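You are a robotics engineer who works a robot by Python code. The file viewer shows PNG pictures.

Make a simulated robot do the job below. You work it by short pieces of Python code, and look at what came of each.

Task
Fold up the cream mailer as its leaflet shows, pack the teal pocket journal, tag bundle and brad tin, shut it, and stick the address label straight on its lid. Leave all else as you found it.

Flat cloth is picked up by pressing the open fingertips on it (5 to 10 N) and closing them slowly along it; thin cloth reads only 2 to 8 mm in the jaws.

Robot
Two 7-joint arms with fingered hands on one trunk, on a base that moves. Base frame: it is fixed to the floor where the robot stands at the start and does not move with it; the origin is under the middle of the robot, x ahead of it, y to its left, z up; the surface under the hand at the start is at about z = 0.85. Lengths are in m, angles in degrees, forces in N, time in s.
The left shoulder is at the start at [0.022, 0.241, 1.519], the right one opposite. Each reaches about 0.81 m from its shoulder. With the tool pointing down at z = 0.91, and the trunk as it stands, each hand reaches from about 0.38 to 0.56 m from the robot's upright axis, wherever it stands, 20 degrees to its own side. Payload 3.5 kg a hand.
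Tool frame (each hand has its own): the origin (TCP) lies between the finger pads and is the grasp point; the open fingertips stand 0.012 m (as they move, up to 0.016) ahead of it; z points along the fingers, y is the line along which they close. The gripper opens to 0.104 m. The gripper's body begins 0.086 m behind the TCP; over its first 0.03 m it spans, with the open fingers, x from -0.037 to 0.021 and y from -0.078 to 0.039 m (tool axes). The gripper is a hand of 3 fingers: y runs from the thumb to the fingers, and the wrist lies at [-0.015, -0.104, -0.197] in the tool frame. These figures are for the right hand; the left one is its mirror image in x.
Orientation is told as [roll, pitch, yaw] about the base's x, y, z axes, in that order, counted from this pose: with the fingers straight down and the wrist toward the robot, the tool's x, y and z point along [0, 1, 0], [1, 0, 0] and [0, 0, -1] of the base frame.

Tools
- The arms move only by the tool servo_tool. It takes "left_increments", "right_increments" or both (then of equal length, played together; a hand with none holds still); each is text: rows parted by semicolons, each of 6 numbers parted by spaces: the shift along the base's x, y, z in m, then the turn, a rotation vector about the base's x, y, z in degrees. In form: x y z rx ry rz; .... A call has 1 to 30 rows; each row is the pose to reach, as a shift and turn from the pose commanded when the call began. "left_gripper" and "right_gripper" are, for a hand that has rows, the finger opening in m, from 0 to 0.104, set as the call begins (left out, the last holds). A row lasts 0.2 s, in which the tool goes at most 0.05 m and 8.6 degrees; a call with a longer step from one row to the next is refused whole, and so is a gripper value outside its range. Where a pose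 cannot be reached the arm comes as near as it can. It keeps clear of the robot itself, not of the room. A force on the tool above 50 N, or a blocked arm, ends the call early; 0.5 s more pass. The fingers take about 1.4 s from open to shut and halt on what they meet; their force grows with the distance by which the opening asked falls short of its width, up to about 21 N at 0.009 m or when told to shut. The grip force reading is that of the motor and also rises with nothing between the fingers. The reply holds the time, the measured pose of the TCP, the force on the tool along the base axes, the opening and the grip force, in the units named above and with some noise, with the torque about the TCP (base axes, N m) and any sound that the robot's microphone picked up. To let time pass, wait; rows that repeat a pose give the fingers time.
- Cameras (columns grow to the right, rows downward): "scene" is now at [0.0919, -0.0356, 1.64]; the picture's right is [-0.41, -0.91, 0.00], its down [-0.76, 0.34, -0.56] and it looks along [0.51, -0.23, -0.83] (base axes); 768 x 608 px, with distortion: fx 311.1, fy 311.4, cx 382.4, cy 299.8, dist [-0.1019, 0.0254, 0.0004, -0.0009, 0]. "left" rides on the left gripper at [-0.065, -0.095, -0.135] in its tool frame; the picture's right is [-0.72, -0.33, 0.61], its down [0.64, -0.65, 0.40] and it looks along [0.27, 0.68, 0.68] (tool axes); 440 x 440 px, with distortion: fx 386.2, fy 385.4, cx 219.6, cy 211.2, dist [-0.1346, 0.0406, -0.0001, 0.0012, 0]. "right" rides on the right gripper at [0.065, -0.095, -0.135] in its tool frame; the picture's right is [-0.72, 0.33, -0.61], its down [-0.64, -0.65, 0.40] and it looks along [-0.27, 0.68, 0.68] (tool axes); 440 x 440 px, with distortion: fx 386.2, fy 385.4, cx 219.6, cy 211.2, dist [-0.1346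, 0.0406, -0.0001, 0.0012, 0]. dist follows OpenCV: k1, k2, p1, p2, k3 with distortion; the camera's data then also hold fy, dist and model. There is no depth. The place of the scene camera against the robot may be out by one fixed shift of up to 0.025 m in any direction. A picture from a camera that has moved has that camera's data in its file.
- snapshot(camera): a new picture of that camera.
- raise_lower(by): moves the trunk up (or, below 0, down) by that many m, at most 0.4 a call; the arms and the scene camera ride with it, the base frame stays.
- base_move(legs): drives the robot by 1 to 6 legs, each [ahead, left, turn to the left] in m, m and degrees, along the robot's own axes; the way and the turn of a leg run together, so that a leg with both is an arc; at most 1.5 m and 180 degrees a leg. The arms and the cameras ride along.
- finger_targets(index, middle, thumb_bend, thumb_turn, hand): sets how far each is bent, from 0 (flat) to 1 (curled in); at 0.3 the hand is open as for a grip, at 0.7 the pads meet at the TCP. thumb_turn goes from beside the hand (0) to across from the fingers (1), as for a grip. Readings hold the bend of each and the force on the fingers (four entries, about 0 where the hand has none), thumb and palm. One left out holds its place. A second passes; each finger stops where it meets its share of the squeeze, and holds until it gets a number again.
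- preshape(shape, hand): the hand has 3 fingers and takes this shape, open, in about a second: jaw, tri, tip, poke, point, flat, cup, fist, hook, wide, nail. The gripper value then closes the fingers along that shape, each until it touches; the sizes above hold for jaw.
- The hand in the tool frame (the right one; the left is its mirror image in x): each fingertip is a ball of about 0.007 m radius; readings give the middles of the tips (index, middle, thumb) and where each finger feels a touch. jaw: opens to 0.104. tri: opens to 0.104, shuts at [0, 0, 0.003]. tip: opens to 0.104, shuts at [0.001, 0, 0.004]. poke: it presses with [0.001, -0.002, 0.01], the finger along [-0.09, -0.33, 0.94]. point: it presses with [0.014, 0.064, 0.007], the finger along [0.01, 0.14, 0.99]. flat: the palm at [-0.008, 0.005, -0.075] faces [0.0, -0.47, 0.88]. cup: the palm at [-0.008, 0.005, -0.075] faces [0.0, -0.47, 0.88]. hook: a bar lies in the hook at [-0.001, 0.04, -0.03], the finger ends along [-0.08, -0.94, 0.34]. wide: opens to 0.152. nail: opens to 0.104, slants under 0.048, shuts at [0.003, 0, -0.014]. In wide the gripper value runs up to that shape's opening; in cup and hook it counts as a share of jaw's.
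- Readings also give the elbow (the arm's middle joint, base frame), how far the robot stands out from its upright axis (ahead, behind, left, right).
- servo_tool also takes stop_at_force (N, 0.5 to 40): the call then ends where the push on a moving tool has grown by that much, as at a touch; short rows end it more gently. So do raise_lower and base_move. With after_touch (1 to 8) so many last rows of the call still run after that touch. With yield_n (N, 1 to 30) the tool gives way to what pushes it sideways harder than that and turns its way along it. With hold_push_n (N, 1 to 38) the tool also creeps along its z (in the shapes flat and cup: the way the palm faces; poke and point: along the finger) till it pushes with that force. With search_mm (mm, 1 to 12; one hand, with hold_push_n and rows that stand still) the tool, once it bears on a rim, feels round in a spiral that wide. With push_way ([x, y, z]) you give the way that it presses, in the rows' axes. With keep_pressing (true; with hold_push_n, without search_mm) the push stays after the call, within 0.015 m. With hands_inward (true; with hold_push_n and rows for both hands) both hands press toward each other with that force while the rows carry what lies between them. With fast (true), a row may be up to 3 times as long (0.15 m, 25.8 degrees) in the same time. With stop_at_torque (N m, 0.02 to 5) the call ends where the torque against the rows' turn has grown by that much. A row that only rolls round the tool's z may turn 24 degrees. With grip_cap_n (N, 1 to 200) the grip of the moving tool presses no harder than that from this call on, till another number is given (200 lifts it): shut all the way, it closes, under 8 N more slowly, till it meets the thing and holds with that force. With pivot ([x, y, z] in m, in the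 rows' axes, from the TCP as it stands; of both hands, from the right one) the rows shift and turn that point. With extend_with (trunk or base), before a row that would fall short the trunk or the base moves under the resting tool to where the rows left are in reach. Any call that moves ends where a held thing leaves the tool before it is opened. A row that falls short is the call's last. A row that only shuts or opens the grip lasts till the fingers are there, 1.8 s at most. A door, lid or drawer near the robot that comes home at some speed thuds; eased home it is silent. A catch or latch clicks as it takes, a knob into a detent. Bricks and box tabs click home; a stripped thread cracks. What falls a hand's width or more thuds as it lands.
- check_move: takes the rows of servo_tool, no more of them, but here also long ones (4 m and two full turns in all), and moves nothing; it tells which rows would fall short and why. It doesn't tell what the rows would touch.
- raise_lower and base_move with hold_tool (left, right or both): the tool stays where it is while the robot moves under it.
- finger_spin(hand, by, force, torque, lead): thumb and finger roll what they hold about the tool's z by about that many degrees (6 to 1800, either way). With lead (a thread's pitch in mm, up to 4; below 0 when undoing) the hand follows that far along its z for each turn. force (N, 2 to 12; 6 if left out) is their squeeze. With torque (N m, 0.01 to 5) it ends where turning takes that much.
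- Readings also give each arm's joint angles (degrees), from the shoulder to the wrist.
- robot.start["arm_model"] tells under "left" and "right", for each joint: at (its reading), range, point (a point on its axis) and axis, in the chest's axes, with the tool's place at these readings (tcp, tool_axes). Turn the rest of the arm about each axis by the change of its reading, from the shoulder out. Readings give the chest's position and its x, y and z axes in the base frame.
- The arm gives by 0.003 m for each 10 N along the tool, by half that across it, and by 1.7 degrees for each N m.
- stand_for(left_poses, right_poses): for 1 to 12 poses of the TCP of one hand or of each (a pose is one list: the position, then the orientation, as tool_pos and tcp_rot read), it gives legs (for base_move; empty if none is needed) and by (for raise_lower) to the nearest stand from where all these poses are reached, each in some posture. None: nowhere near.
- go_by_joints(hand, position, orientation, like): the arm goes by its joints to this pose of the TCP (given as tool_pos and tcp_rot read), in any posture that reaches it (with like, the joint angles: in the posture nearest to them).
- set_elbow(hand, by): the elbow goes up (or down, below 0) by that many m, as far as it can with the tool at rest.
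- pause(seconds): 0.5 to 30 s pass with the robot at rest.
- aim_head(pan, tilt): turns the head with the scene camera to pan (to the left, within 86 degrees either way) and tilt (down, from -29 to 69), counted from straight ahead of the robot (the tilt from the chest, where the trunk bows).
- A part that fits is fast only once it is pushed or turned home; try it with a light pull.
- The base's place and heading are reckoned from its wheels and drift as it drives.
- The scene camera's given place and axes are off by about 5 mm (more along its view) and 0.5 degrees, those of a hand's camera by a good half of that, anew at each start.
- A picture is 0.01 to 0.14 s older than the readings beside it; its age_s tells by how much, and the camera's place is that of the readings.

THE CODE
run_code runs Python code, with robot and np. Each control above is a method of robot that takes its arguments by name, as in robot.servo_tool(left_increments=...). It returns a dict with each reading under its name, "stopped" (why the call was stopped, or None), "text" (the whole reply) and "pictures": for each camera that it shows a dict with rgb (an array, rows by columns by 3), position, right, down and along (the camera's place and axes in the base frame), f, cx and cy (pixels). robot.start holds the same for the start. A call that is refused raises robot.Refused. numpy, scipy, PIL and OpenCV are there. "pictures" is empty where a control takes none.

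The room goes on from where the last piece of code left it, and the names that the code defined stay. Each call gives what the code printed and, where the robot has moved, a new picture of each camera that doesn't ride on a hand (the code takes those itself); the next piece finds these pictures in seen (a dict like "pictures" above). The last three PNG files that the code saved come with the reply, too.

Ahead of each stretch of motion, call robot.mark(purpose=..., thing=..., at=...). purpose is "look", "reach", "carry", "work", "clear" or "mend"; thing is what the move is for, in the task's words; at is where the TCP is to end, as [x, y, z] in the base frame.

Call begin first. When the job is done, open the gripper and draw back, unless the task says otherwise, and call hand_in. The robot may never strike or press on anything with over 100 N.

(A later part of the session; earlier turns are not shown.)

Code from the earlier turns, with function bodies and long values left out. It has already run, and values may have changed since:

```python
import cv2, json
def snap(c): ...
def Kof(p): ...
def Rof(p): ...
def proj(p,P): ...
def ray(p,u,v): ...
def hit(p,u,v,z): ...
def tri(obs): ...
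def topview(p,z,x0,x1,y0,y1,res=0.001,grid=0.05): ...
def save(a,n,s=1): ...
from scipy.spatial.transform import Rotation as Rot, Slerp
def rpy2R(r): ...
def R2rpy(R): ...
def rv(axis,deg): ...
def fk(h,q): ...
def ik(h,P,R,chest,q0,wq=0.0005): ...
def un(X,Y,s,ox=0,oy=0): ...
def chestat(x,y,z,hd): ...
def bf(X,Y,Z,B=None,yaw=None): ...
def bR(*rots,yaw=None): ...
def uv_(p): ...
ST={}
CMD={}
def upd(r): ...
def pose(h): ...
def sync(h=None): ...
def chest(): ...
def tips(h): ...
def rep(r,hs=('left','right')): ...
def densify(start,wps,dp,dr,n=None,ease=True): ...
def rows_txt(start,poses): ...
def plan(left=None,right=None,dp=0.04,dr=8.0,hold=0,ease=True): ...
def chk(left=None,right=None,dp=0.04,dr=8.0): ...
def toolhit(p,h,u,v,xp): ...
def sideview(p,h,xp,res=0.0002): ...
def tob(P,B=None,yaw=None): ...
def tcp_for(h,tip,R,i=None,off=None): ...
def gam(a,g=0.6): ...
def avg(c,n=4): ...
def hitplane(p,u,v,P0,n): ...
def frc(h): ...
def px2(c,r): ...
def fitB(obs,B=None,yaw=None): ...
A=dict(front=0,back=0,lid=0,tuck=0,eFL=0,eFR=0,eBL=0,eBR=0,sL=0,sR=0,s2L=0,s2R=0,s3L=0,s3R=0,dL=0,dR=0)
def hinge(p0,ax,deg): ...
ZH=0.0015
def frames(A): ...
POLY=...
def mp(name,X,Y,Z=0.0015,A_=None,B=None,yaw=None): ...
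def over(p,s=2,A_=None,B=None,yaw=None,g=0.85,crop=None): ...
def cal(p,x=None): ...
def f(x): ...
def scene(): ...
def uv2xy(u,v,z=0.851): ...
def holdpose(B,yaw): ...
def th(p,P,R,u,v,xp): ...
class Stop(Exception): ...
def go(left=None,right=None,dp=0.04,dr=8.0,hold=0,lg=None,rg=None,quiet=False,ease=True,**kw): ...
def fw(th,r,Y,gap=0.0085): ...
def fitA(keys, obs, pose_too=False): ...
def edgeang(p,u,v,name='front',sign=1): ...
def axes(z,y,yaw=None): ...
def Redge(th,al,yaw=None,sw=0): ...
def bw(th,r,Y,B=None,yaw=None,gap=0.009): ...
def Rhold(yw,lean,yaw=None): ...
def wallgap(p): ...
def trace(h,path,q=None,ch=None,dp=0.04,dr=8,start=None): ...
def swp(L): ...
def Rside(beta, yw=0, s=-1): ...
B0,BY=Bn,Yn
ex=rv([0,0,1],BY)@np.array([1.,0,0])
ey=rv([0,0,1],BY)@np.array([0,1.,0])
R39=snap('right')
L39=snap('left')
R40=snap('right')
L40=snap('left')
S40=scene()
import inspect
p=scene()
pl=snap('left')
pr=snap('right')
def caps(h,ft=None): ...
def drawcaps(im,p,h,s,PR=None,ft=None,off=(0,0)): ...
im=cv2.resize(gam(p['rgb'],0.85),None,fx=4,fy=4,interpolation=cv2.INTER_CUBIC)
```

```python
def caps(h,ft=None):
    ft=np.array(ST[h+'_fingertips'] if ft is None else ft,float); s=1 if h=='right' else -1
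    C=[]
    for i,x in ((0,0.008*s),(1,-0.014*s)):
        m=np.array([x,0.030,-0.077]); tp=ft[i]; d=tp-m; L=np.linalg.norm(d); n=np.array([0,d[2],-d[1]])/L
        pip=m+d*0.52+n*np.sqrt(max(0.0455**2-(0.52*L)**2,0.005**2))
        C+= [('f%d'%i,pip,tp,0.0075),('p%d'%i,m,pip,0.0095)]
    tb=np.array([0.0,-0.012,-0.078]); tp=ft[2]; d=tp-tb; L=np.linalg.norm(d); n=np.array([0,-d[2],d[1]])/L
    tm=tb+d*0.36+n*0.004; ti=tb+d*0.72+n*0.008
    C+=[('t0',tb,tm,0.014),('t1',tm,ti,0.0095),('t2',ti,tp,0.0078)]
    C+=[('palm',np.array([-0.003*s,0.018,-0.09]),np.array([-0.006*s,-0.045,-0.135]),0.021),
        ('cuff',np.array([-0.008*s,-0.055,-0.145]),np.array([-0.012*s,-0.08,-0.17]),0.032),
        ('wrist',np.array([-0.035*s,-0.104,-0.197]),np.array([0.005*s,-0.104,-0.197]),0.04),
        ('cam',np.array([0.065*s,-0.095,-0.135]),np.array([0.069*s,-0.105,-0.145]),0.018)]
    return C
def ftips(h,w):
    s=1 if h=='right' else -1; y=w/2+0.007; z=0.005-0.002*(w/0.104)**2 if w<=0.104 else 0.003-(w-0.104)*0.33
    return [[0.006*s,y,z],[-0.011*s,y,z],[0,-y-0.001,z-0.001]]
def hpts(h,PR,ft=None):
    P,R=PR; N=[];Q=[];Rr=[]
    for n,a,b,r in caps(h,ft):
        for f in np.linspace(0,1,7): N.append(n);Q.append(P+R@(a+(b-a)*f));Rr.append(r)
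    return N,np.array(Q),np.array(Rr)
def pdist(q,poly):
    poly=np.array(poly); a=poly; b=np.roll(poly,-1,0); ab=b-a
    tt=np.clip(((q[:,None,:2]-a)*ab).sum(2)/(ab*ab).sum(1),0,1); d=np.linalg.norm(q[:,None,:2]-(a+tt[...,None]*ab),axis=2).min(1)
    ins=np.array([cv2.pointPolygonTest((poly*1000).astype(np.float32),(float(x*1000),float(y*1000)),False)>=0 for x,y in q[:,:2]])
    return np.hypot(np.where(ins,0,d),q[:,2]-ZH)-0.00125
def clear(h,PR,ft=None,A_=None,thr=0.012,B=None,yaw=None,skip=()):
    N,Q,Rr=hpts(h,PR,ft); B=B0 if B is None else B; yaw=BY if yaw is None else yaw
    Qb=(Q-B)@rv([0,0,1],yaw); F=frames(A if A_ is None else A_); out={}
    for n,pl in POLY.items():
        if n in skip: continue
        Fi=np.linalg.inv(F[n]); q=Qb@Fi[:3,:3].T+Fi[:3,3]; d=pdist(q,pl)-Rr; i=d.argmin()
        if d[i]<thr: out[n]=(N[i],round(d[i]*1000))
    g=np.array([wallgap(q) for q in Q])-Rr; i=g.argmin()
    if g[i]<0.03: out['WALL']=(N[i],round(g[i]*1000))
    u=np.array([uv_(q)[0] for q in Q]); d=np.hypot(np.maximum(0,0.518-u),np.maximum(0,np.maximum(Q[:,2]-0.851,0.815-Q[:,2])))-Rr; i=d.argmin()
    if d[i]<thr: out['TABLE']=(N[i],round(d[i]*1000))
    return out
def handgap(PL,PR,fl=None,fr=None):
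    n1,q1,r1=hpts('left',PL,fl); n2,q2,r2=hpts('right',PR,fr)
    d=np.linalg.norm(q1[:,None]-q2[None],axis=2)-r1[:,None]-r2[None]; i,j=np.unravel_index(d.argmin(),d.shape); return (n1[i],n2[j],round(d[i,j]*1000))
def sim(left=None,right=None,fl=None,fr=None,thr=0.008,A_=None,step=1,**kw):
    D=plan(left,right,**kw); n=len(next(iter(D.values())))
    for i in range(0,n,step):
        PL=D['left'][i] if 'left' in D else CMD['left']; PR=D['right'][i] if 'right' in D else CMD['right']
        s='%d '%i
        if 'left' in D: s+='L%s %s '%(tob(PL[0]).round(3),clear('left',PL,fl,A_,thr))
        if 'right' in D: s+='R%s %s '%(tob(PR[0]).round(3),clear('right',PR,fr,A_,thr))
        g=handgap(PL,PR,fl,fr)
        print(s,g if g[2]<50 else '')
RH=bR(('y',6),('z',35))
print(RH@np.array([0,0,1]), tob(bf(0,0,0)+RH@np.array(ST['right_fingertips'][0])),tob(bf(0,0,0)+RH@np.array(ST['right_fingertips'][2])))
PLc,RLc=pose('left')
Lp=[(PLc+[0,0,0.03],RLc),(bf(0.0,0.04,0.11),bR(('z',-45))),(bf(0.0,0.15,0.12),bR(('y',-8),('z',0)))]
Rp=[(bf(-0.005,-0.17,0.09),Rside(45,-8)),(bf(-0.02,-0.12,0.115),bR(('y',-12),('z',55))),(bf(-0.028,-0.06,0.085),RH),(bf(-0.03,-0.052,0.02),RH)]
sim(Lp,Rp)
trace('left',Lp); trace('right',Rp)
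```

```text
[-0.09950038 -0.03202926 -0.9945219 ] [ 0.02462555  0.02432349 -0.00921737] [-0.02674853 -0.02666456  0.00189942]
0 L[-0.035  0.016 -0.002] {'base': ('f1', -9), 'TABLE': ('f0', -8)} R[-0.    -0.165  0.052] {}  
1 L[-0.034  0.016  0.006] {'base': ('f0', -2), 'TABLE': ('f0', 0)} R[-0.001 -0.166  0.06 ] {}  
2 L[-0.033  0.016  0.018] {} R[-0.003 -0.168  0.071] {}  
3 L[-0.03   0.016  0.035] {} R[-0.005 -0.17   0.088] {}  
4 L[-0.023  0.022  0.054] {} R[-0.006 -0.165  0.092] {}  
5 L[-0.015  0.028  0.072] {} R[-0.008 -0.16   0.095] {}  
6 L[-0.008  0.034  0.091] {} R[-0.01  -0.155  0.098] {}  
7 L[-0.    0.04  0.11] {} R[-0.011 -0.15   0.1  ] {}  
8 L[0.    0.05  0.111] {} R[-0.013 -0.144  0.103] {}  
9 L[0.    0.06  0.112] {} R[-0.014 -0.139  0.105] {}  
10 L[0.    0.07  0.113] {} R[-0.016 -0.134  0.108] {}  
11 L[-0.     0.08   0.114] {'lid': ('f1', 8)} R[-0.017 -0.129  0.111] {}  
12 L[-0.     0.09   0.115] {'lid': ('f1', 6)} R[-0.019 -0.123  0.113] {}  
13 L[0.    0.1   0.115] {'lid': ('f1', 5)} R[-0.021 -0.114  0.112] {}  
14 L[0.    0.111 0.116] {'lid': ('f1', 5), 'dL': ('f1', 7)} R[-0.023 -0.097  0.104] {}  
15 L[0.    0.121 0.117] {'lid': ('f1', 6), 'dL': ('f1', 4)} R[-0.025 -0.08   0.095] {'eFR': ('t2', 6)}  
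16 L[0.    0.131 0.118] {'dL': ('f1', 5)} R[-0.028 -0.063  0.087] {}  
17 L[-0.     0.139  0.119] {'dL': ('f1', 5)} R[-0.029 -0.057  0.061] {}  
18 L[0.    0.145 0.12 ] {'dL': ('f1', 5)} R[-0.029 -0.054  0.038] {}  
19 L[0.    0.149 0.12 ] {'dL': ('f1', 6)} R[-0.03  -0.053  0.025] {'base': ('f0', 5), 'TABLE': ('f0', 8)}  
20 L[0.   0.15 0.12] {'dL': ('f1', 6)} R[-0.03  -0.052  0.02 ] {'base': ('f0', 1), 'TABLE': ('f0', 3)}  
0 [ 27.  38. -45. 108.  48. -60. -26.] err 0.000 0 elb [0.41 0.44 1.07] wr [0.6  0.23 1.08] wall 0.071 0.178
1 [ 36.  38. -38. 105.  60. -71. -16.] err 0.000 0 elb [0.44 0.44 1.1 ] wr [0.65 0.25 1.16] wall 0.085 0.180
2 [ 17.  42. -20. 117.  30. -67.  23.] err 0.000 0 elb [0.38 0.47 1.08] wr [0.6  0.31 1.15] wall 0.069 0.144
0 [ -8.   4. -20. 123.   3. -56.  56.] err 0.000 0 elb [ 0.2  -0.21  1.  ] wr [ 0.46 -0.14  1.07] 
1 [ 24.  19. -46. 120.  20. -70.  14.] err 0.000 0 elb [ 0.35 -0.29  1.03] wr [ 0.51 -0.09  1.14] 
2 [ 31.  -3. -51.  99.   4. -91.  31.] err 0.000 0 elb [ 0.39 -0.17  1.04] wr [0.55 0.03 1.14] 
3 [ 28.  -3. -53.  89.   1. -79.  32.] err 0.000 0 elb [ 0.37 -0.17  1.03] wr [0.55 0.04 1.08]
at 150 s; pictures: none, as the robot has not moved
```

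```python
RH=bR(('y',4),('z',35))
PRc,RRc=CMD['right']
def mixR(a,b,f): return Slerp([0,1],Rot.from_matrix([a,b]))(f).as_matrix()
RLh=bR(('y',-10),('z',8))
Lp=[(PLc+[0,0,0.035],mixR(RLc,RLh,0.05)),(bf(-0.022,0.06,0.105),mixR(RLc,RLh,0.45)),(bf(-0.015,0.165,0.12),RLh)]
Rp=[(bf(-0.005,-0.165,0.095),mixR(RRc,RH,0.2)),(bf(-0.018,-0.12,0.115),mixR(RRc,RH,0.6)),(bf(-0.026,-0.066,0.09),mixR(RRc,RH,0.9)),(bf(-0.032,-0.052,0.024),RH)]
sim(Lp,Rp)
trace('left',Lp); trace('right',Rp); chk(Lp,Rp);
```

```text
0 L[-0.035  0.016  0.003] {'base': ('f0', -5), 'TABLE': ('f0', -2)} R[-0.001 -0.165  0.055] {}  
1 L[-0.032  0.016  0.026] {} R[-0.002 -0.165  0.071] {}  
2 L[-0.029  0.023  0.05 ] {} R[-0.005 -0.164  0.095] {}  
3 L[-0.027  0.036  0.069] {} R[-0.009 -0.151  0.101] {}  
4 L[-0.024  0.048  0.088] {} R[-0.013 -0.139  0.107] {}  
5 L[-0.022  0.062  0.105] {} R[-0.016 -0.126  0.112] {}  
6 L[-0.02   0.083  0.108] {} R[-0.02  -0.108  0.11 ] {}  
7 L[-0.019  0.105  0.111] {} R[-0.023 -0.088  0.1  ] {}  
8 L[-0.018  0.126  0.114] {} R[-0.026 -0.067  0.091] {}  
9 L[-0.016  0.147  0.117] {} R[-0.029 -0.059  0.056] {}  
10 L[-0.015  0.161  0.119] {} R[-0.031 -0.054  0.032] {}  
11 L[-0.015  0.165  0.12 ] {} R[-0.032 -0.052  0.024] {'base': ('f0', 6)}  
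0 [ 26.  37. -44. 109.  46. -60. -22.] err 0.000 0 elb [0.41 0.44 1.07] wr [0.59 0.23 1.09] wall 0.070 0.181
1 [ 20.  40. -31. 121.  35. -67.   4.] err 0.000 0 elb [0.39 0.45 1.07] wr [0.58 0.26 1.14] wall 0.067 0.194
2 [ 10.  39. -14. 121.  22. -70.  27.] err 0.000 0 elb [0.35 0.46 1.06] wr [0.57 0.32 1.15] wall 0.063 0.150
0 [  1.  19. -24. 120.  24. -51.  50.] err 0.000 0 elb [ 0.24 -0.28  1.01] wr [ 0.49 -0.17  1.07] 
1 [ 19.  12. -38. 119.  14. -78.  44.] err 0.000 0 elb [ 0.33 -0.25  1.01] wr [ 0.52 -0.09  1.14] 
2 [ 30.   2. -51. 104.   6. -87.  38.] err 0.000 0 elb [ 0.38 -0.2   1.03] wr [0.54 0.   1.14] 
3 [ 29.  -0. -57.  91.   2. -79.  37.] err 0.000 0 elb [ 0.38 -0.19  1.03] wr [0.55 0.03 1.08] 
every row is in reach
left fingertips at the last pose, as now bent (base frame): [[0.78, 0.261, 1.0], [0.784, 0.277, 0.999], [0.639, 0.308, 0.974]]
right fingertips at the last pose, as now bent (base frame): [[0.657, 0.093, 0.867], [0.664, 0.077, 0.868], [0.593, 0.059, 0.876]]
at 150 s; pictures: scene
```

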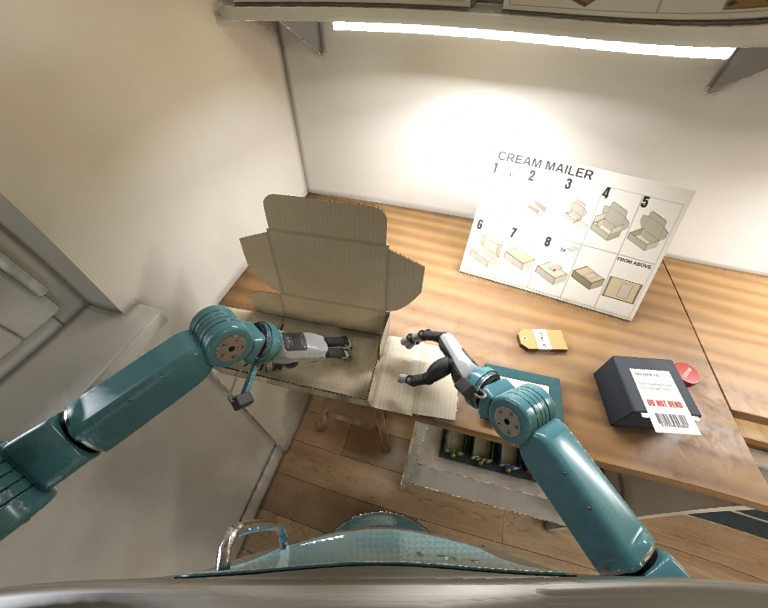

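```python
robot.mark(purpose='reach',thing='cream mailer',at=Rp[-1][0].round(3).tolist())
LOOSE=True
r=go(Lp,Rp,dp=0.035,dr=7)
print(tob(tips('right')[0]),tob(tips('right')[2]))
p=scene(); save(over(p,3,crop=(150,170,500,450)),'s.png')
pl=snap('left'); pr=snap('right')
save(np.hstack([over(pl,2),over(pr,2)]),'h.png')
```

```text
!! left off by 0.008
t 154.0 left [0.7118, 0.2779, 0.9776] [0.1, -12.1, -8.8] F [-0.3, 0.4, 0.2] T [-0.01, 0.0, -0.01] w 0.1357 ff [0.1, 0.1, 0.0, 0.0, 0.1, 0.0]
     q [9.7, 39.1, -13.5, 122.3, 20.3, -68.0, 28.3] elb [0.3489, 0.4614, 1.0632] wall 0.06
t 154.0 right [0.6263, 0.0754, 0.874] [-0.2, 3.8, 17.5] F [0.5, 0.1, -0.3] T [0.01, 0.01, -0.03] w 0.0577 ff [0.0, 0.0, 0.0, 0.0, 0.0, 0.0]
     q [33.6, 2.4, -62.8, 91.8, 5.6, -78.3, 42.7] elb [0.3969, -0.199, 1.0409] 
[-0.00737437 -0.02926123  0.01507919] [-0.05936577 -0.0801412   0.02349244]
at 154 s; pictures: scene, s.png, h.png
```

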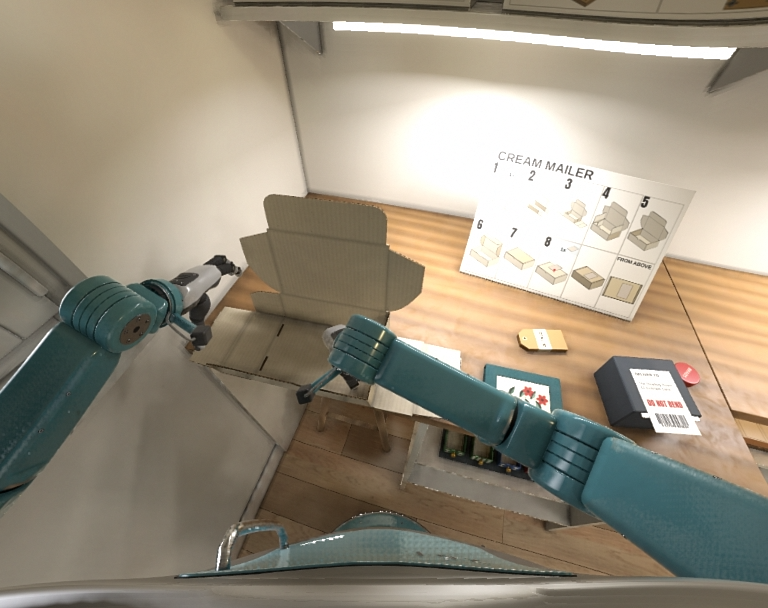

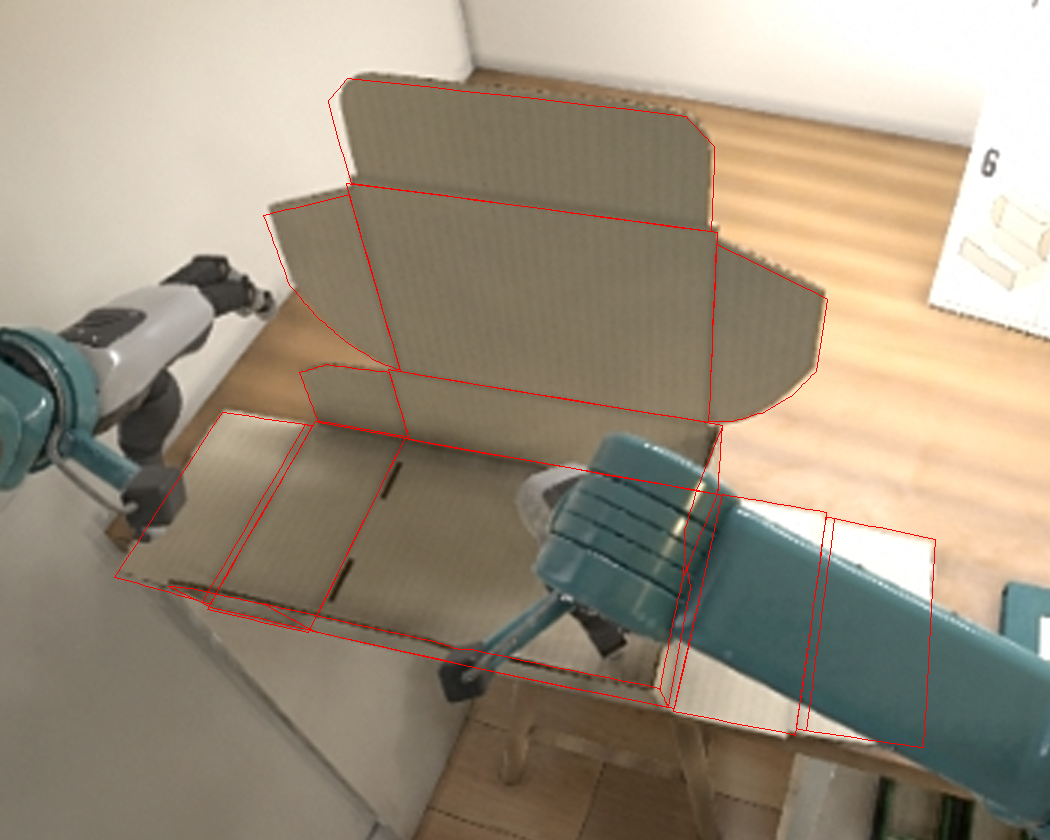

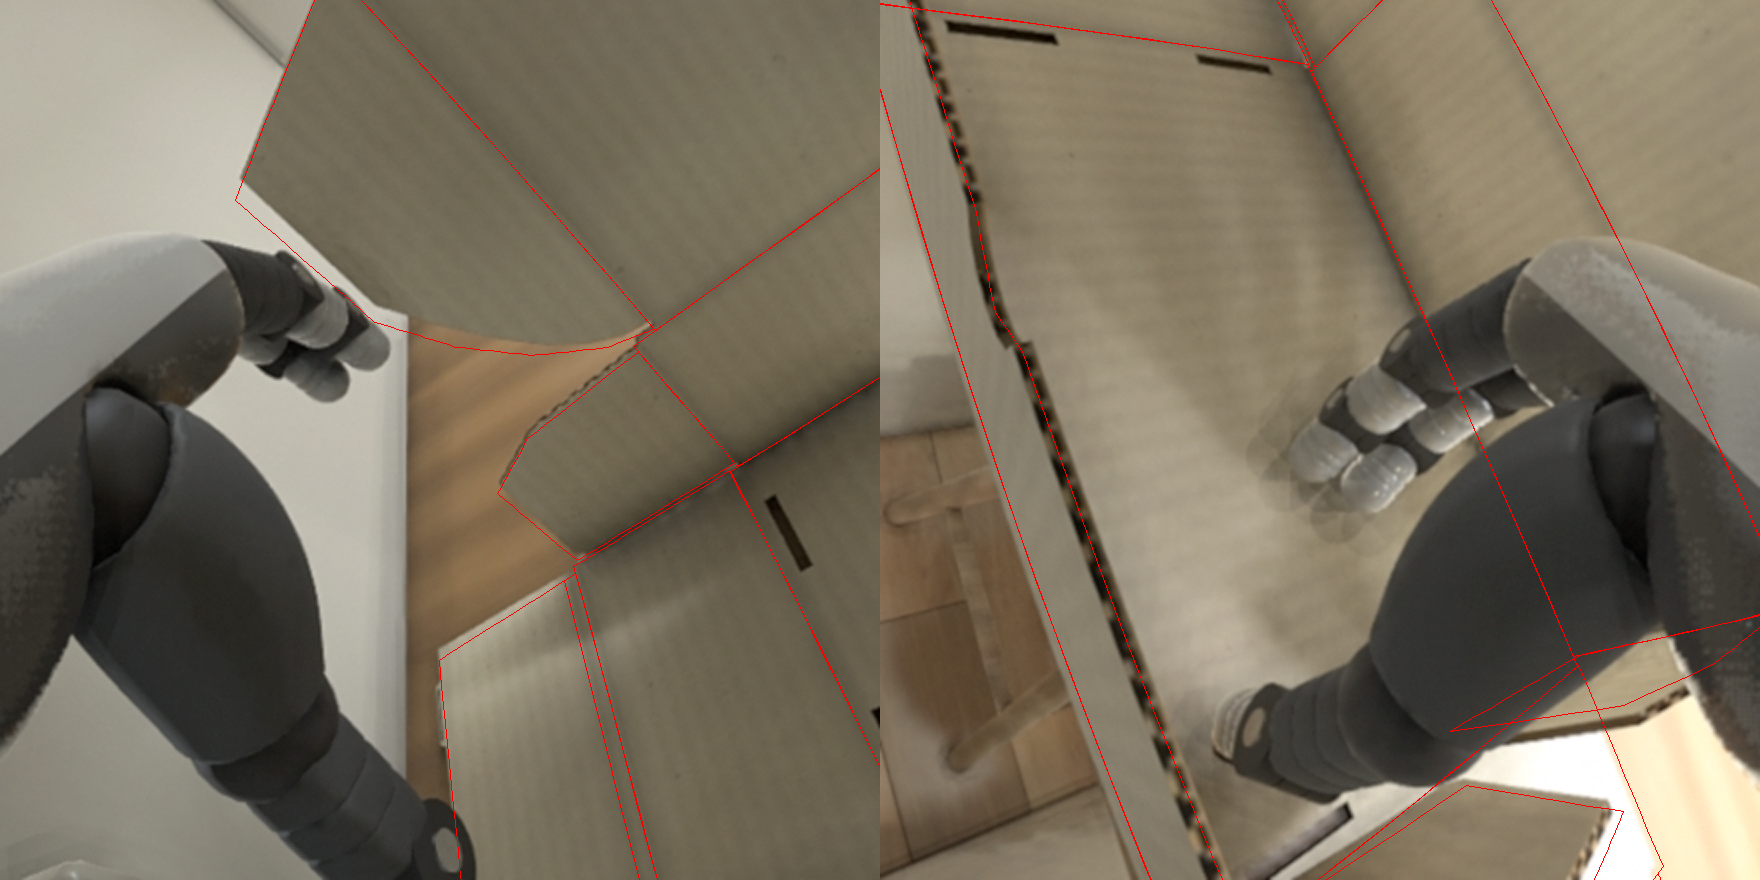

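```python
sync('left')
def family(h,PR,q=None,ch=None,span=(-30,30),n=7):
    q=np.array(ST[h+'_joint angles']) if q is None else np.array(q); ch=ch or chest(); out=[]
    for d in np.linspace(*span,n):
        q0=q.copy()
        for k in range(6):
            q0[1]+=d/6*1.0; q0[2]-=0
            tgt=q[1]+d*(k+1)/6
            for it in range(4):
                q0[1]=tgt; q0,e,er,pts=ik(h,*PR,ch,q0)
        out.append((q0,pts)); print(q0.round(),'e %.3f'%e,'elb',pts[3].round(3),'v %.2f'%uv_(pts[3])[1],'gap %.3f'%wallgap(pts[3]))
    return out
fam=family('left',pose('left'),span=(-50,0),n=6)
```

```text
[ 12.  -9.  19. 122.   8. -82. -23.] e 0.000 elb [0.345 0.237 1.005] v 0.34 gap 0.251
[ 10.   0.  12. 122.  11. -80. -13.] e 0.000 elb [0.337 0.284 1.   ] v 0.39 gap 0.210
[  8.  10.   6. 122.  14. -78.  -3.] e 0.000 elb [0.334 0.331 1.003] v 0.43 gap 0.166
[  8.  20.   0. 122.  17. -75.   8.] e 0.000 elb [0.334 0.378 1.015] v 0.47 gap 0.123
[  8.  29.  -6. 122.  19. -72.  18.] e 0.000 elb [0.34  0.421 1.035] v 0.52 gap 0.084
[ 10.  39. -14. 122.  20. -68.  28.] e 0.000 elb [0.349 0.46  1.063] v 0.56 gap 0.063
at 154 s; pictures: none, as the robot has not moved
```

```python
robot.mark(purpose='reach',thing='cream mailer left ears',at=pose('left')[0].round(3).tolist())
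r=upd(robot.set_elbow(hand='left',by=-0.045)); rep(r,('left',)); sync('left')
RLe=bR(('y',-12),('z',6))
Rp=[(bf(-0.050,-0.052,0.021),RH),(bf(-0.070,-0.052,0.021),RH),(bf(-0.052,-0.052,0.0185),RH)]
Lp=[(bf(0.0,0.186,0.088),RLe)]
sim(Lp,Rp,fl=ftips('left',0.066),dp=0.008)
print(clear('left',Lp[0],None))
```

```text
t 155.0 left [0.7114, 0.2767, 0.978] [-0.2, -12.4, -8.9] F [-0.2, 0.4, -0.1] T [-0.01, -0.02, -0.01] w 0.1357 ff [0.0, 0.1, 0.1, 0.1, 0.0, 0.0]
     q [7.2, 20.6, -0.2, 122.3, 17.4, -74.5, 8.4] elb [0.3348, 0.382, 1.0185] wall 0.12
0 L[-0.01   0.165  0.125] {} R[-0.034 -0.052  0.024] {'base': ('f0', 5)}  
1 L[-0.009  0.167  0.121] {} R[-0.041 -0.052  0.023] {'base': ('f0', 4), 'TABLE': ('f0', 7)}  
2 L[-0.007  0.17   0.116] {} R[-0.048 -0.052  0.021] {'base': ('f0', 3), 'front': ('t2', 1), 'TABLE': ('f0', 6)}  
3 L[-0.006  0.173  0.11 ] {} R[-0.056 -0.052  0.021] {'base': ('f0', 3), 'front': ('t2', -6), 'TABLE': ('f0', 5)}  
4 L[-0.005  0.176  0.105] {} R[-0.064 -0.052  0.021] {'base': ('f0', 3), 'front': ('t1', -10), 'TABLE': ('f0', 5)}  
5 L[-0.003  0.18   0.099] {} R[-0.068 -0.052  0.021] {'base': ('f0', 2), 'front': ('t1', -10), 'TABLE': ('f0', 5)}  
6 L[-0.002  0.183  0.094] {} R[-0.061 -0.052  0.02 ] {'base': ('f0', 1), 'front': ('t2', -9), 'TABLE': ('f0', 4)}  
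7 L[-0.     0.185  0.09 ] {} R[-0.054 -0.052  0.019] {'base': ('f0', 1), 'front': ('t2', -5), 'TABLE': ('f0', 3)}  
8 L[-0.     0.186  0.088] {} R[-0.052 -0.052  0.018] {'base': ('f0', 0), 'front': ('t2', -3), 'TABLE': ('f0', 3)}  
{}
at 155 s; pictures: scene
```

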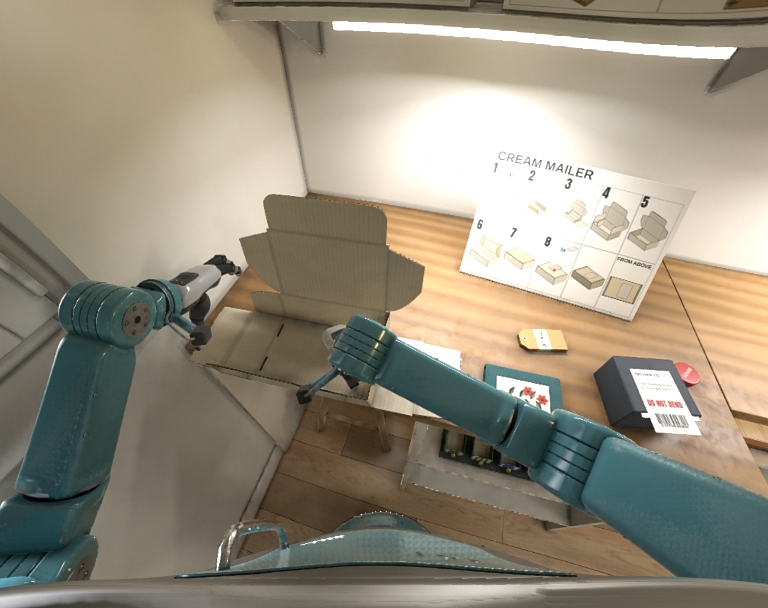

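```python
Rp=[(bf(-0.050,-0.052,0.022),RH),(bf(-0.071,-0.052,0.022),RH),(bf(-0.071,-0.052,0.022),RH),(bf(-0.048,-0.052,0.021),RH)]
robot.mark(purpose='work',thing='cream mailer',at=Rp[-1][0].round(3).tolist())
D=[(bf(x,-0.052,z),RH) for x,z in [(-0.04,0.023),(-0.05,0.022),(-0.057,0.022),(-0.064,0.022),(-0.069,0.022),(-0.071,0.022),(-0.066,0.022),(-0.056,0.0215),(-0.049,0.021),(-0.048,0.021)]]
DL=densify(CMD['left'],Lp,0.04,8,len(D),True)[0]
r=upd(robot.servo_tool(left_increments=rows_txt(CMD['left'],DL),right_increments=rows_txt(CMD['right'],D),left_gripper=0.066)); CMD['left']=DL[-1]; CMD['right']=D[-1]; rep(r)
print(ST['left_fingertips'])
p=scene(); save(over(p,3,crop=(150,170,500,450)),'s.png')
pl=snap('left'); pr=snap('right')
save(np.hstack([over(pl,2),over(pr,2)]),'h.png')
```

```text
t 157.4 left [0.7264, 0.2957, 0.9399] [0.5, -11.6, -11.0] F [-0.4, 0.5, -0.6] T [-0.01, 0.01, 0.04] w 0.065 ff [0.0, 0.1, 0.0, 0.1, 0.0, 0.0]
     q [6.9, 22.6, -0.1, 113.1, 21.2, -65.8, 3.8] elb [0.3318, 0.3957, 1.0219] wall 0.11
t 157.4 right [0.6103, 0.0803, 0.8708] [-0.2, 3.8, 17.5] F [0.0, 0.1, 0.3] T [-0.03, 0.02, -0.02] w 0.0573 ff [0.1, 0.1, 0.0, 0.1, 0.0, 0.0]
     q [31.6, 2.2, -63.6, 93.6, 3.5, -79.4, 43.6] elb [0.386, -0.1991, 1.0372] 
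[[-0.0055, 0.0398, 0.0047], [0.0109, 0.0398, 0.0044], [-0.0004, -0.041, 0.0031]]
at 157 s; pictures: scene, s.png, h.png
```

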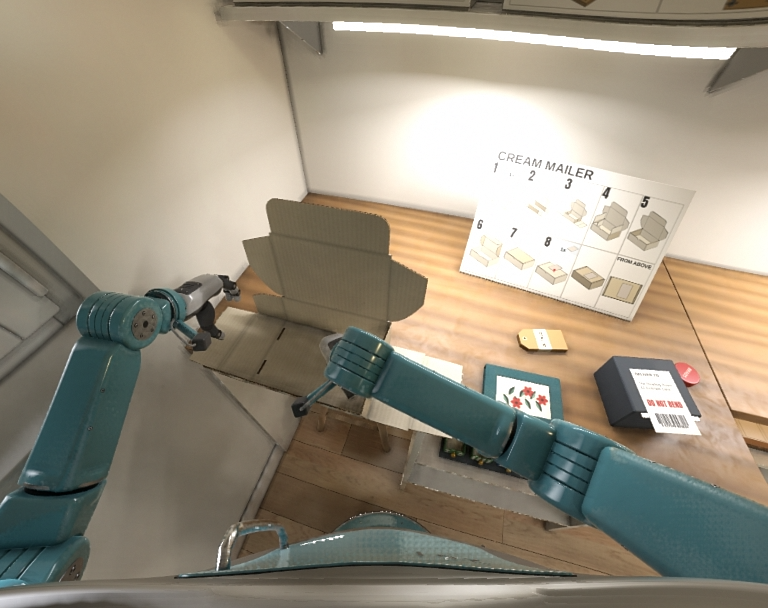

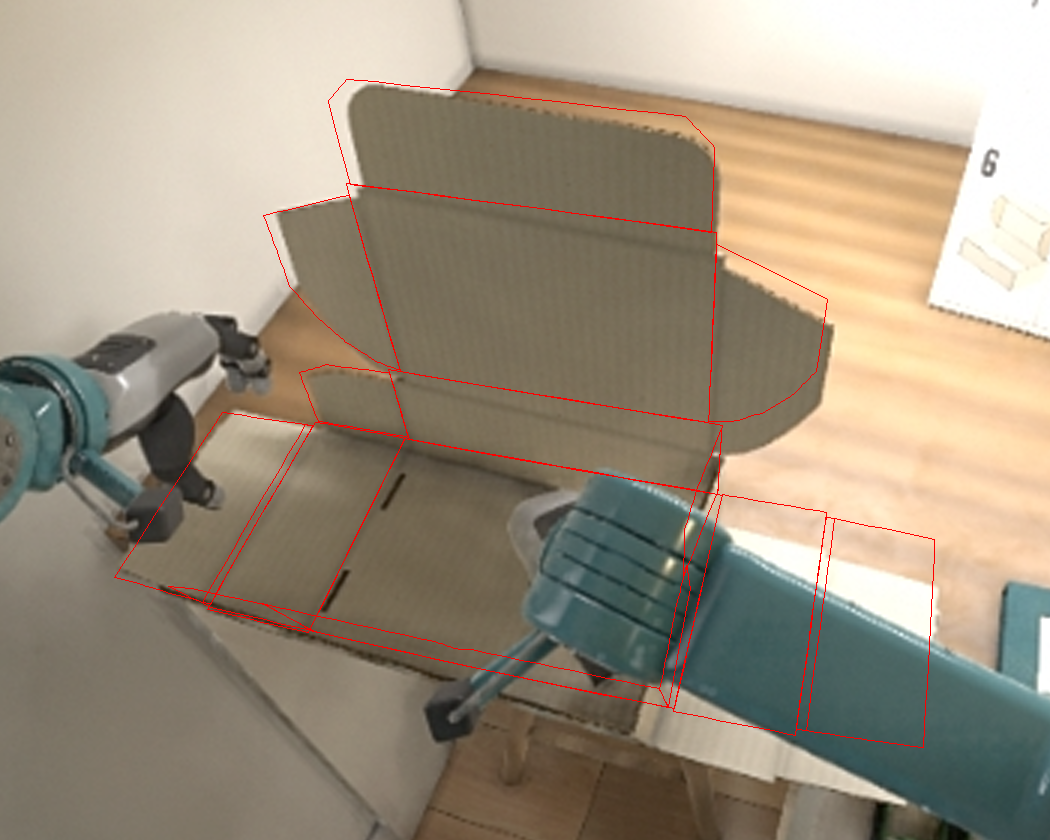

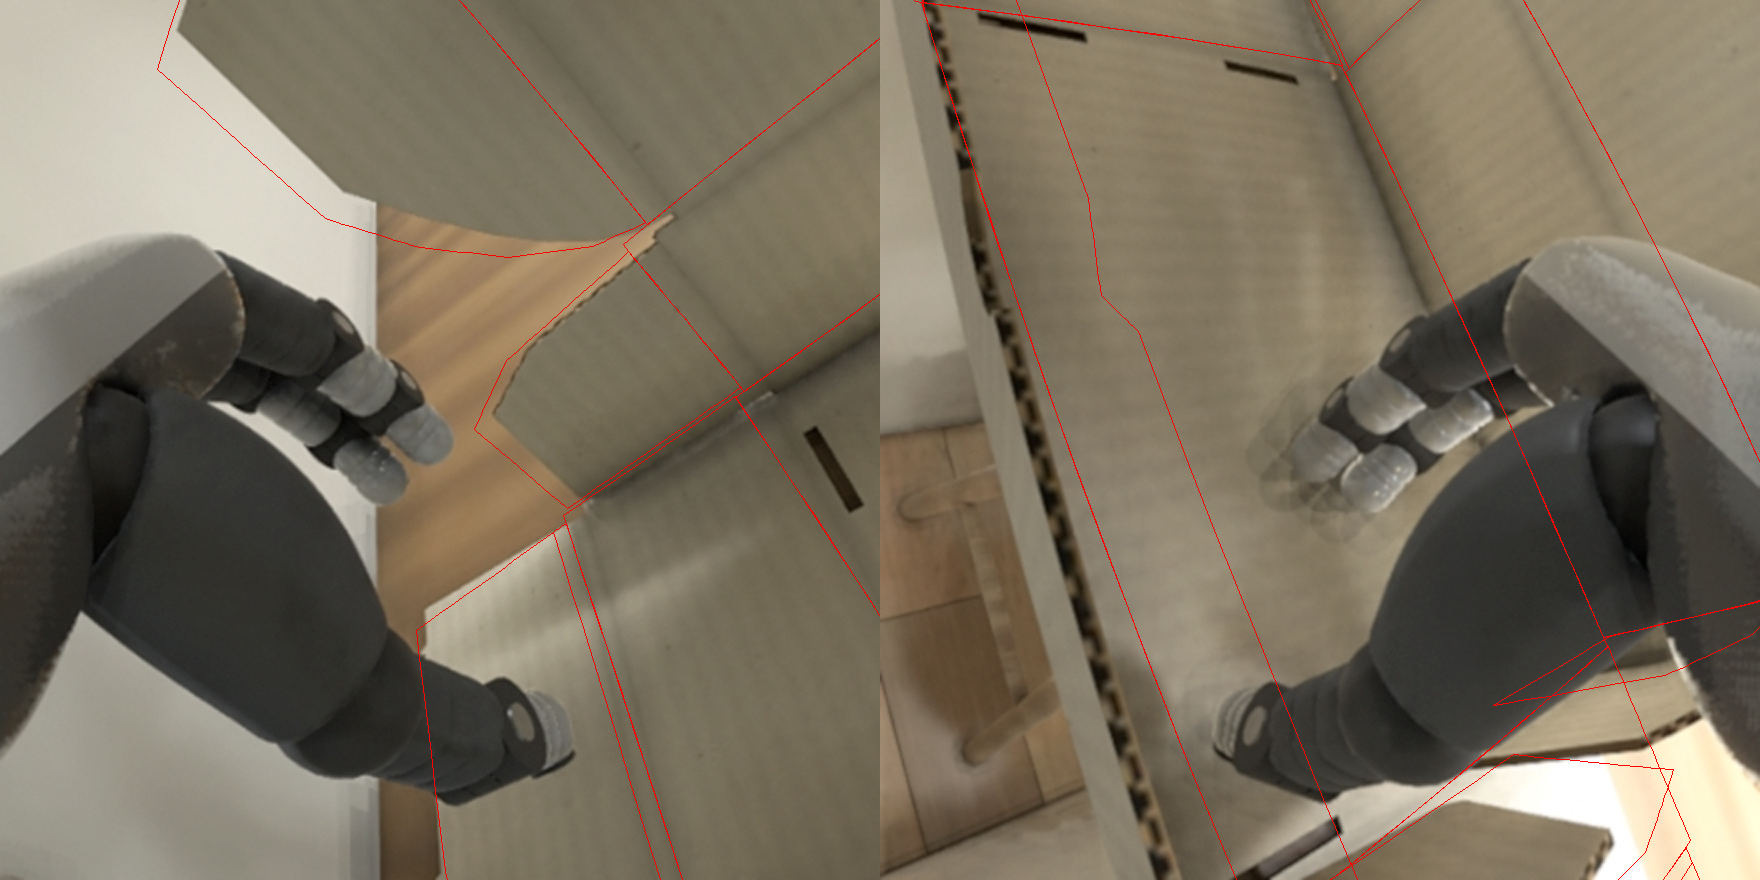

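```python
def h2(u,v): return ((u%880+0.5)/2-0.5,(v+0.5)/2-0.5)
zs=0.0025
obs=[(pr,(-0.059,0.1155,zs),h2(979,16)),(pr,(-0.027,0.1155,zs),h2(1086,38)),(pr,(0.027,0.1155,zs),h2(1225,65)),(pr,(0.059,0.1155,zs),h2(1298,81)),(pr,(-0.027,-0.1155,zs),h2(1338,823)),
 (pl,(0.059,0.1155,zs),h2(810,430)),(pl,(0.027,0.1155,zs),h2(856,509))]
B0,BY=fitB(obs)
def setB(B,y):
    global B0,BY,ex,ey
    B0=np.array(B);BY=y; ex=rv([0,0,1],BY)@np.array([1.,0,0]); ey=rv([0,0,1],BY)@np.array([0,1.,0])
setB(B0,BY)
def edgeX(Y):
    a=uv_(bf(0,Y,0))[0]; b=uv_(bf(1,Y,0))[0]; return (0.518-a)/(b-a)
print([round(edgeX(Y),3) for Y in (-0.2,0,0.2)], tob(tips('right')[0]),tob(tips('right')[1]),tob(tips('right')[2]), uv_(B0))
robot.mark(purpose='work',thing='cream mailer base (hold down)',at=(CMD['right'][0]-[0,0,0.006]).round(3).tolist())
r=go(right=[(CMD['right'][0]-[0,0,0.005],CMD['right'][1])],hold=3,hold_push_n=14,keep_pressing=True)
print(tob(tips('right')[0]),tob(tips('right')[1]),tob(tips('right')[2]))
p=scene(); save(over(p,3,crop=(150,170,500,450)),'s.png')
pl=snap('left'); pr=snap('right')
save(np.hstack([over(pl,2),over(pr,2)]),'h.png')
```

```text
fit [  0.6573   0.1208 -21.3631] res [-1.6 -0.8 -1.6 -1.9  2.2 -0.7  1.  -1.1  2.2  6.1 -2.9  0.  -3.1 -1. ]
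[np.float64(-0.05), np.float64(-0.051), np.float64(-0.051)] [-0.0057965  -0.02869284  0.01187919] [ 0.00690967 -0.04015076  0.01336221] [-0.05388904 -0.08245595  0.02055655] [0.569 0.351]
   left_mean force [-0.14, 0.0, -0.25]
   right_mean force [-0.39, -2.63, 15.06]
   right_touch [[0.0091, 0.0365, 0.0126], None, None]
t 158.4 right [0.613, 0.082, 0.8675] [0.2, 2.3, 17.6] F [-0.2, -1.2, 13.6] T [0.22, -0.46, -0.06] w 0.0558 ff [13.9, 0.0, 0.0, 0.0, 0.1, 0.0]
     q [30.8, 2.5, -63.9, 93.2, 2.0, -77.0, 44.2] elb [0.3793, -0.1999, 1.0341] 
[-0.0048856  -0.02743979  0.01009426] [ 0.0088804  -0.03740366  0.01095959] [-0.05195989 -0.07992896  0.01625364]
at 158 s; pictures: scene, s.png, h.png
```

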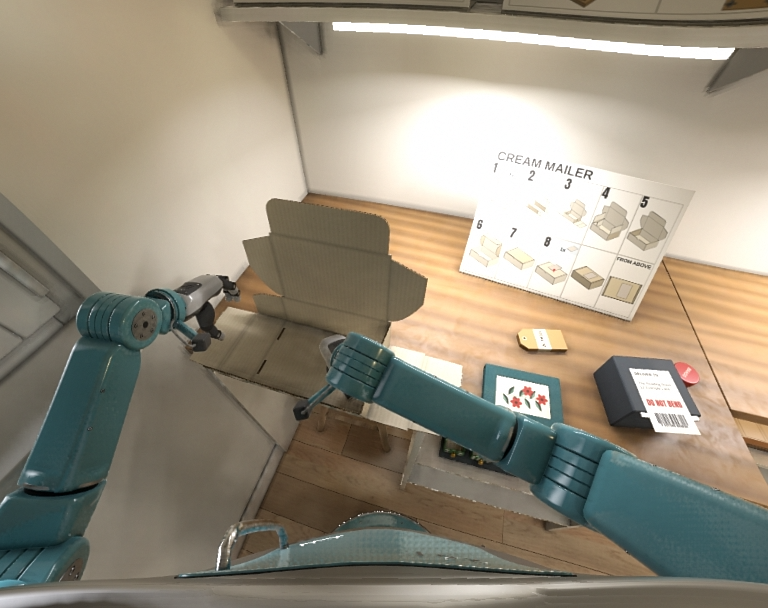

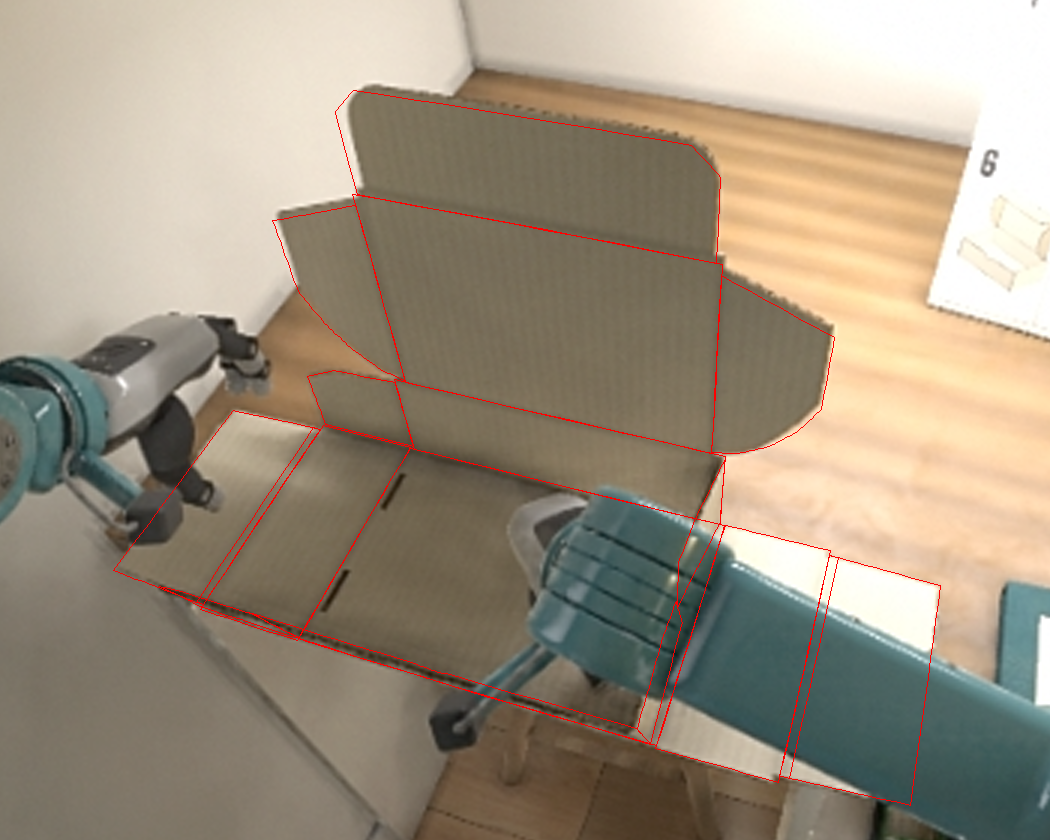

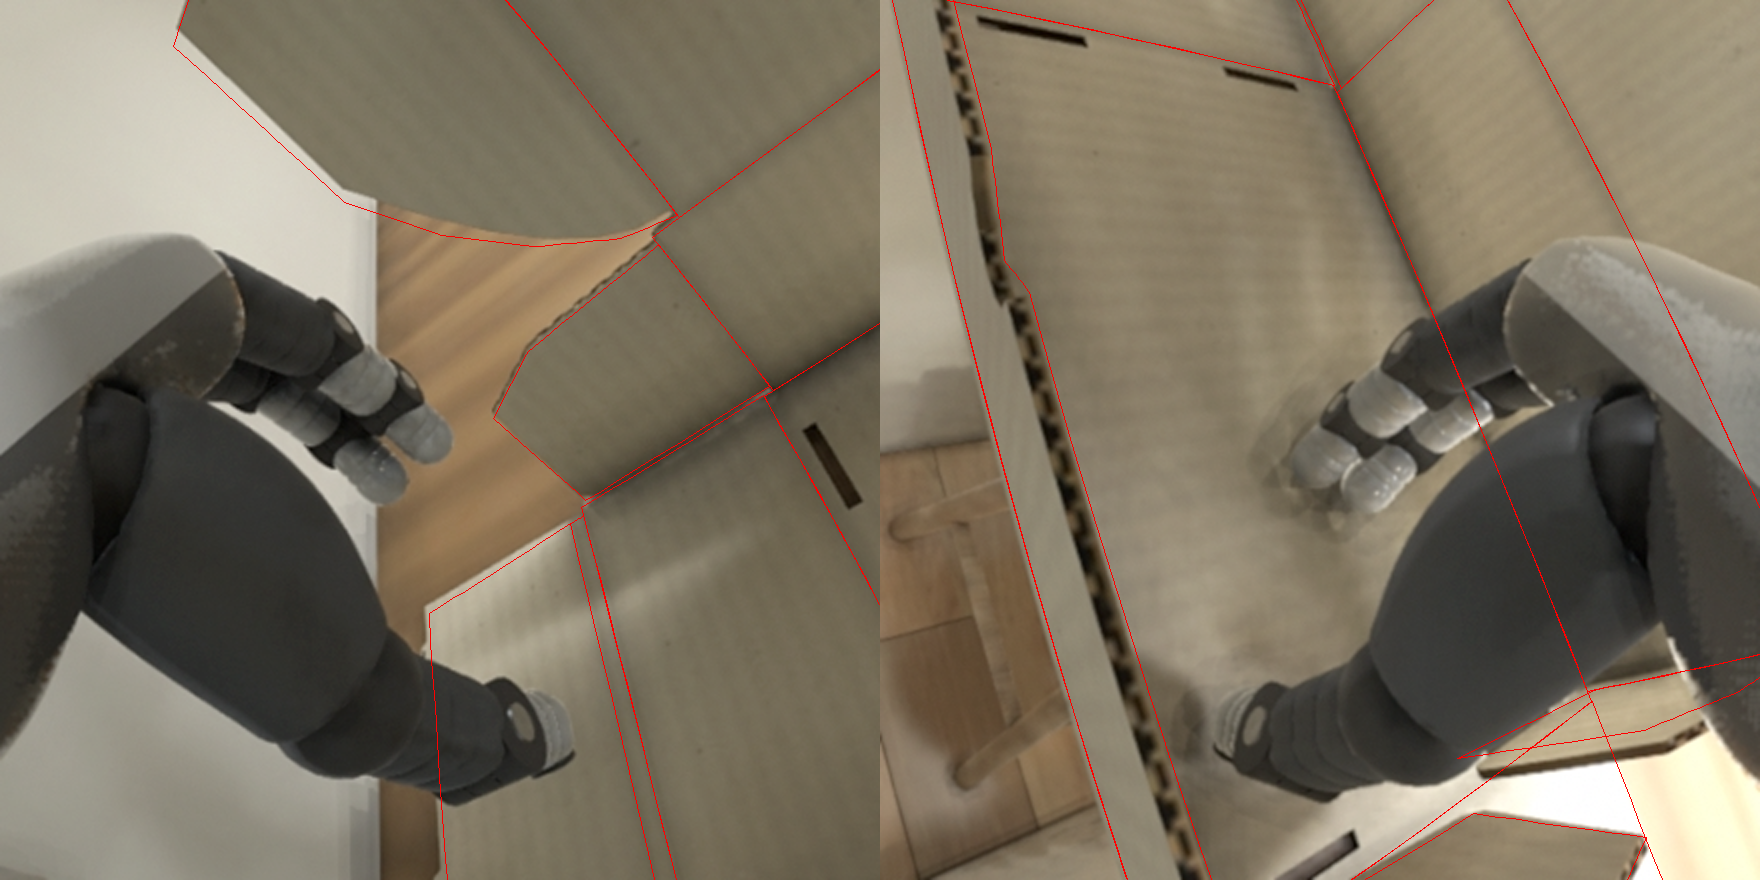

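```python
A.update(front=73,eBR=92)
def earpt(name,th,r,h,gap=0.007):
    a=dict(A); a[name]=th; s=1 if name[1]=='B' else -1; sy=1 if name[2]=='L' else -1
    return mp(name,s*(0.0805+h),sy*(0.118+r),-gap,A_=a)
fl=np.array(ST['left_fingertips'])
Rb=bR(('y',-12),('z',6)); Rb2=bR(('y',-6),('z',0)); Rf=bR(('y',2),('z',-6)); Rf2=bR(('y',0),('z',-12))
P1=[tcp_for('left',bf(0.075,0.187,0.082),Rb,0),tcp_for('left',bf(0.099,0.185,0.072),Rb,0),tcp_for('left',bf(0.101,0.177,0.044),Rb,0)]
for th in (5,25,50,75,100):
    P1.append(tcp_for('left',earpt('eBL',th,0.055-0.003*th/100,0.038),mixR(Rb,Rb2,th/100),0))
for PR in P1: print(tob(PR[0]).round(3))
sim(P1,fl=fl,dp=0.02,thr=0.01)
q=trace('left',P1)
```

```text
[0.035 0.188 0.078]
[0.059 0.186 0.068]
[0.061 0.178 0.04 ]
[0.047 0.175 0.036]
[0.028 0.173 0.038]
[0.007 0.162 0.04 ]
[-0.006  0.144  0.042]
[-0.009  0.123  0.044]
0 L[0.006 0.188 0.087] {}  
1 L[0.018 0.188 0.083] {}  
2 L[0.037 0.188 0.078] {}  
3 L[0.055 0.187 0.07 ] {'eBL': ('f0', 7), 'dL': ('p0', 2)}  
4 L[0.06  0.182 0.053] {'eBL': ('f1', 6), 'dL': ('p0', 1)}  
5 L[0.055 0.177 0.038] {'eBL': ('f1', 1), 'dL': ('p0', 5), 'WALL': ('wrist', 26)}  
6 L[0.036 0.174 0.037] {'eBL': ('f0', -2), 'WALL': ('wrist', 28)}  
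7 L[0.017 0.168 0.039] {}  
8 L[0.002 0.155 0.041] {}  
9 L[-0.007  0.139  0.043] {}  
10 L[-0.009  0.127  0.043] {}  
11 L[-0.009  0.123  0.044] {}  
0 [ 13.  23.  -3. 104.  26. -62.  -2.] err 0.000 0 elb [0.36 0.39 1.03] wr [0.62 0.34 1.1 ] wall 0.106 0.103
1 [ 17.  21.  -5.  97.  25. -59.  -3.] err 0.000 0 elb [0.38 0.38 1.03] wr [0.65 0.33 1.09] wall 0.111 0.096
2 [ 16.  19.  -6.  94.  23. -55.  -4.] err 0.000 0 elb [0.37 0.37 1.02] wr [0.64 0.32 1.06] wall 0.120 0.082
3 [ 13.  20.  -6.  96.  24. -55.  -3.] err 0.000 0 elb [0.36 0.37 1.02] wr [0.63 0.32 1.06] wall 0.120 0.082
4 [ 10.  21.  -5. 100.  25. -57.  -4.] err 0.000 0 elb [0.35 0.38 1.02] wr [0.62 0.33 1.06] wall 0.115 0.084
5 [  7.  23.  -5. 105.  26. -60.  -3.] err 0.000 0 elb [0.33 0.39 1.02] wr [0.6  0.33 1.07] wall 0.114 0.093
6 [  6.  23.  -6. 109.  25. -63.  -2.] err 0.000 0 elb [0.32 0.39 1.02] wr [0.59 0.32 1.08] wall 0.117 0.107
7 [  6.  21.  -8. 111.  24. -66.  -1.] err 0.000 0 elb [0.32 0.38 1.02] wr [0.58 0.3  1.08] wall 0.123 0.125
at 158 s; pictures: none, as the robot has not moved
```

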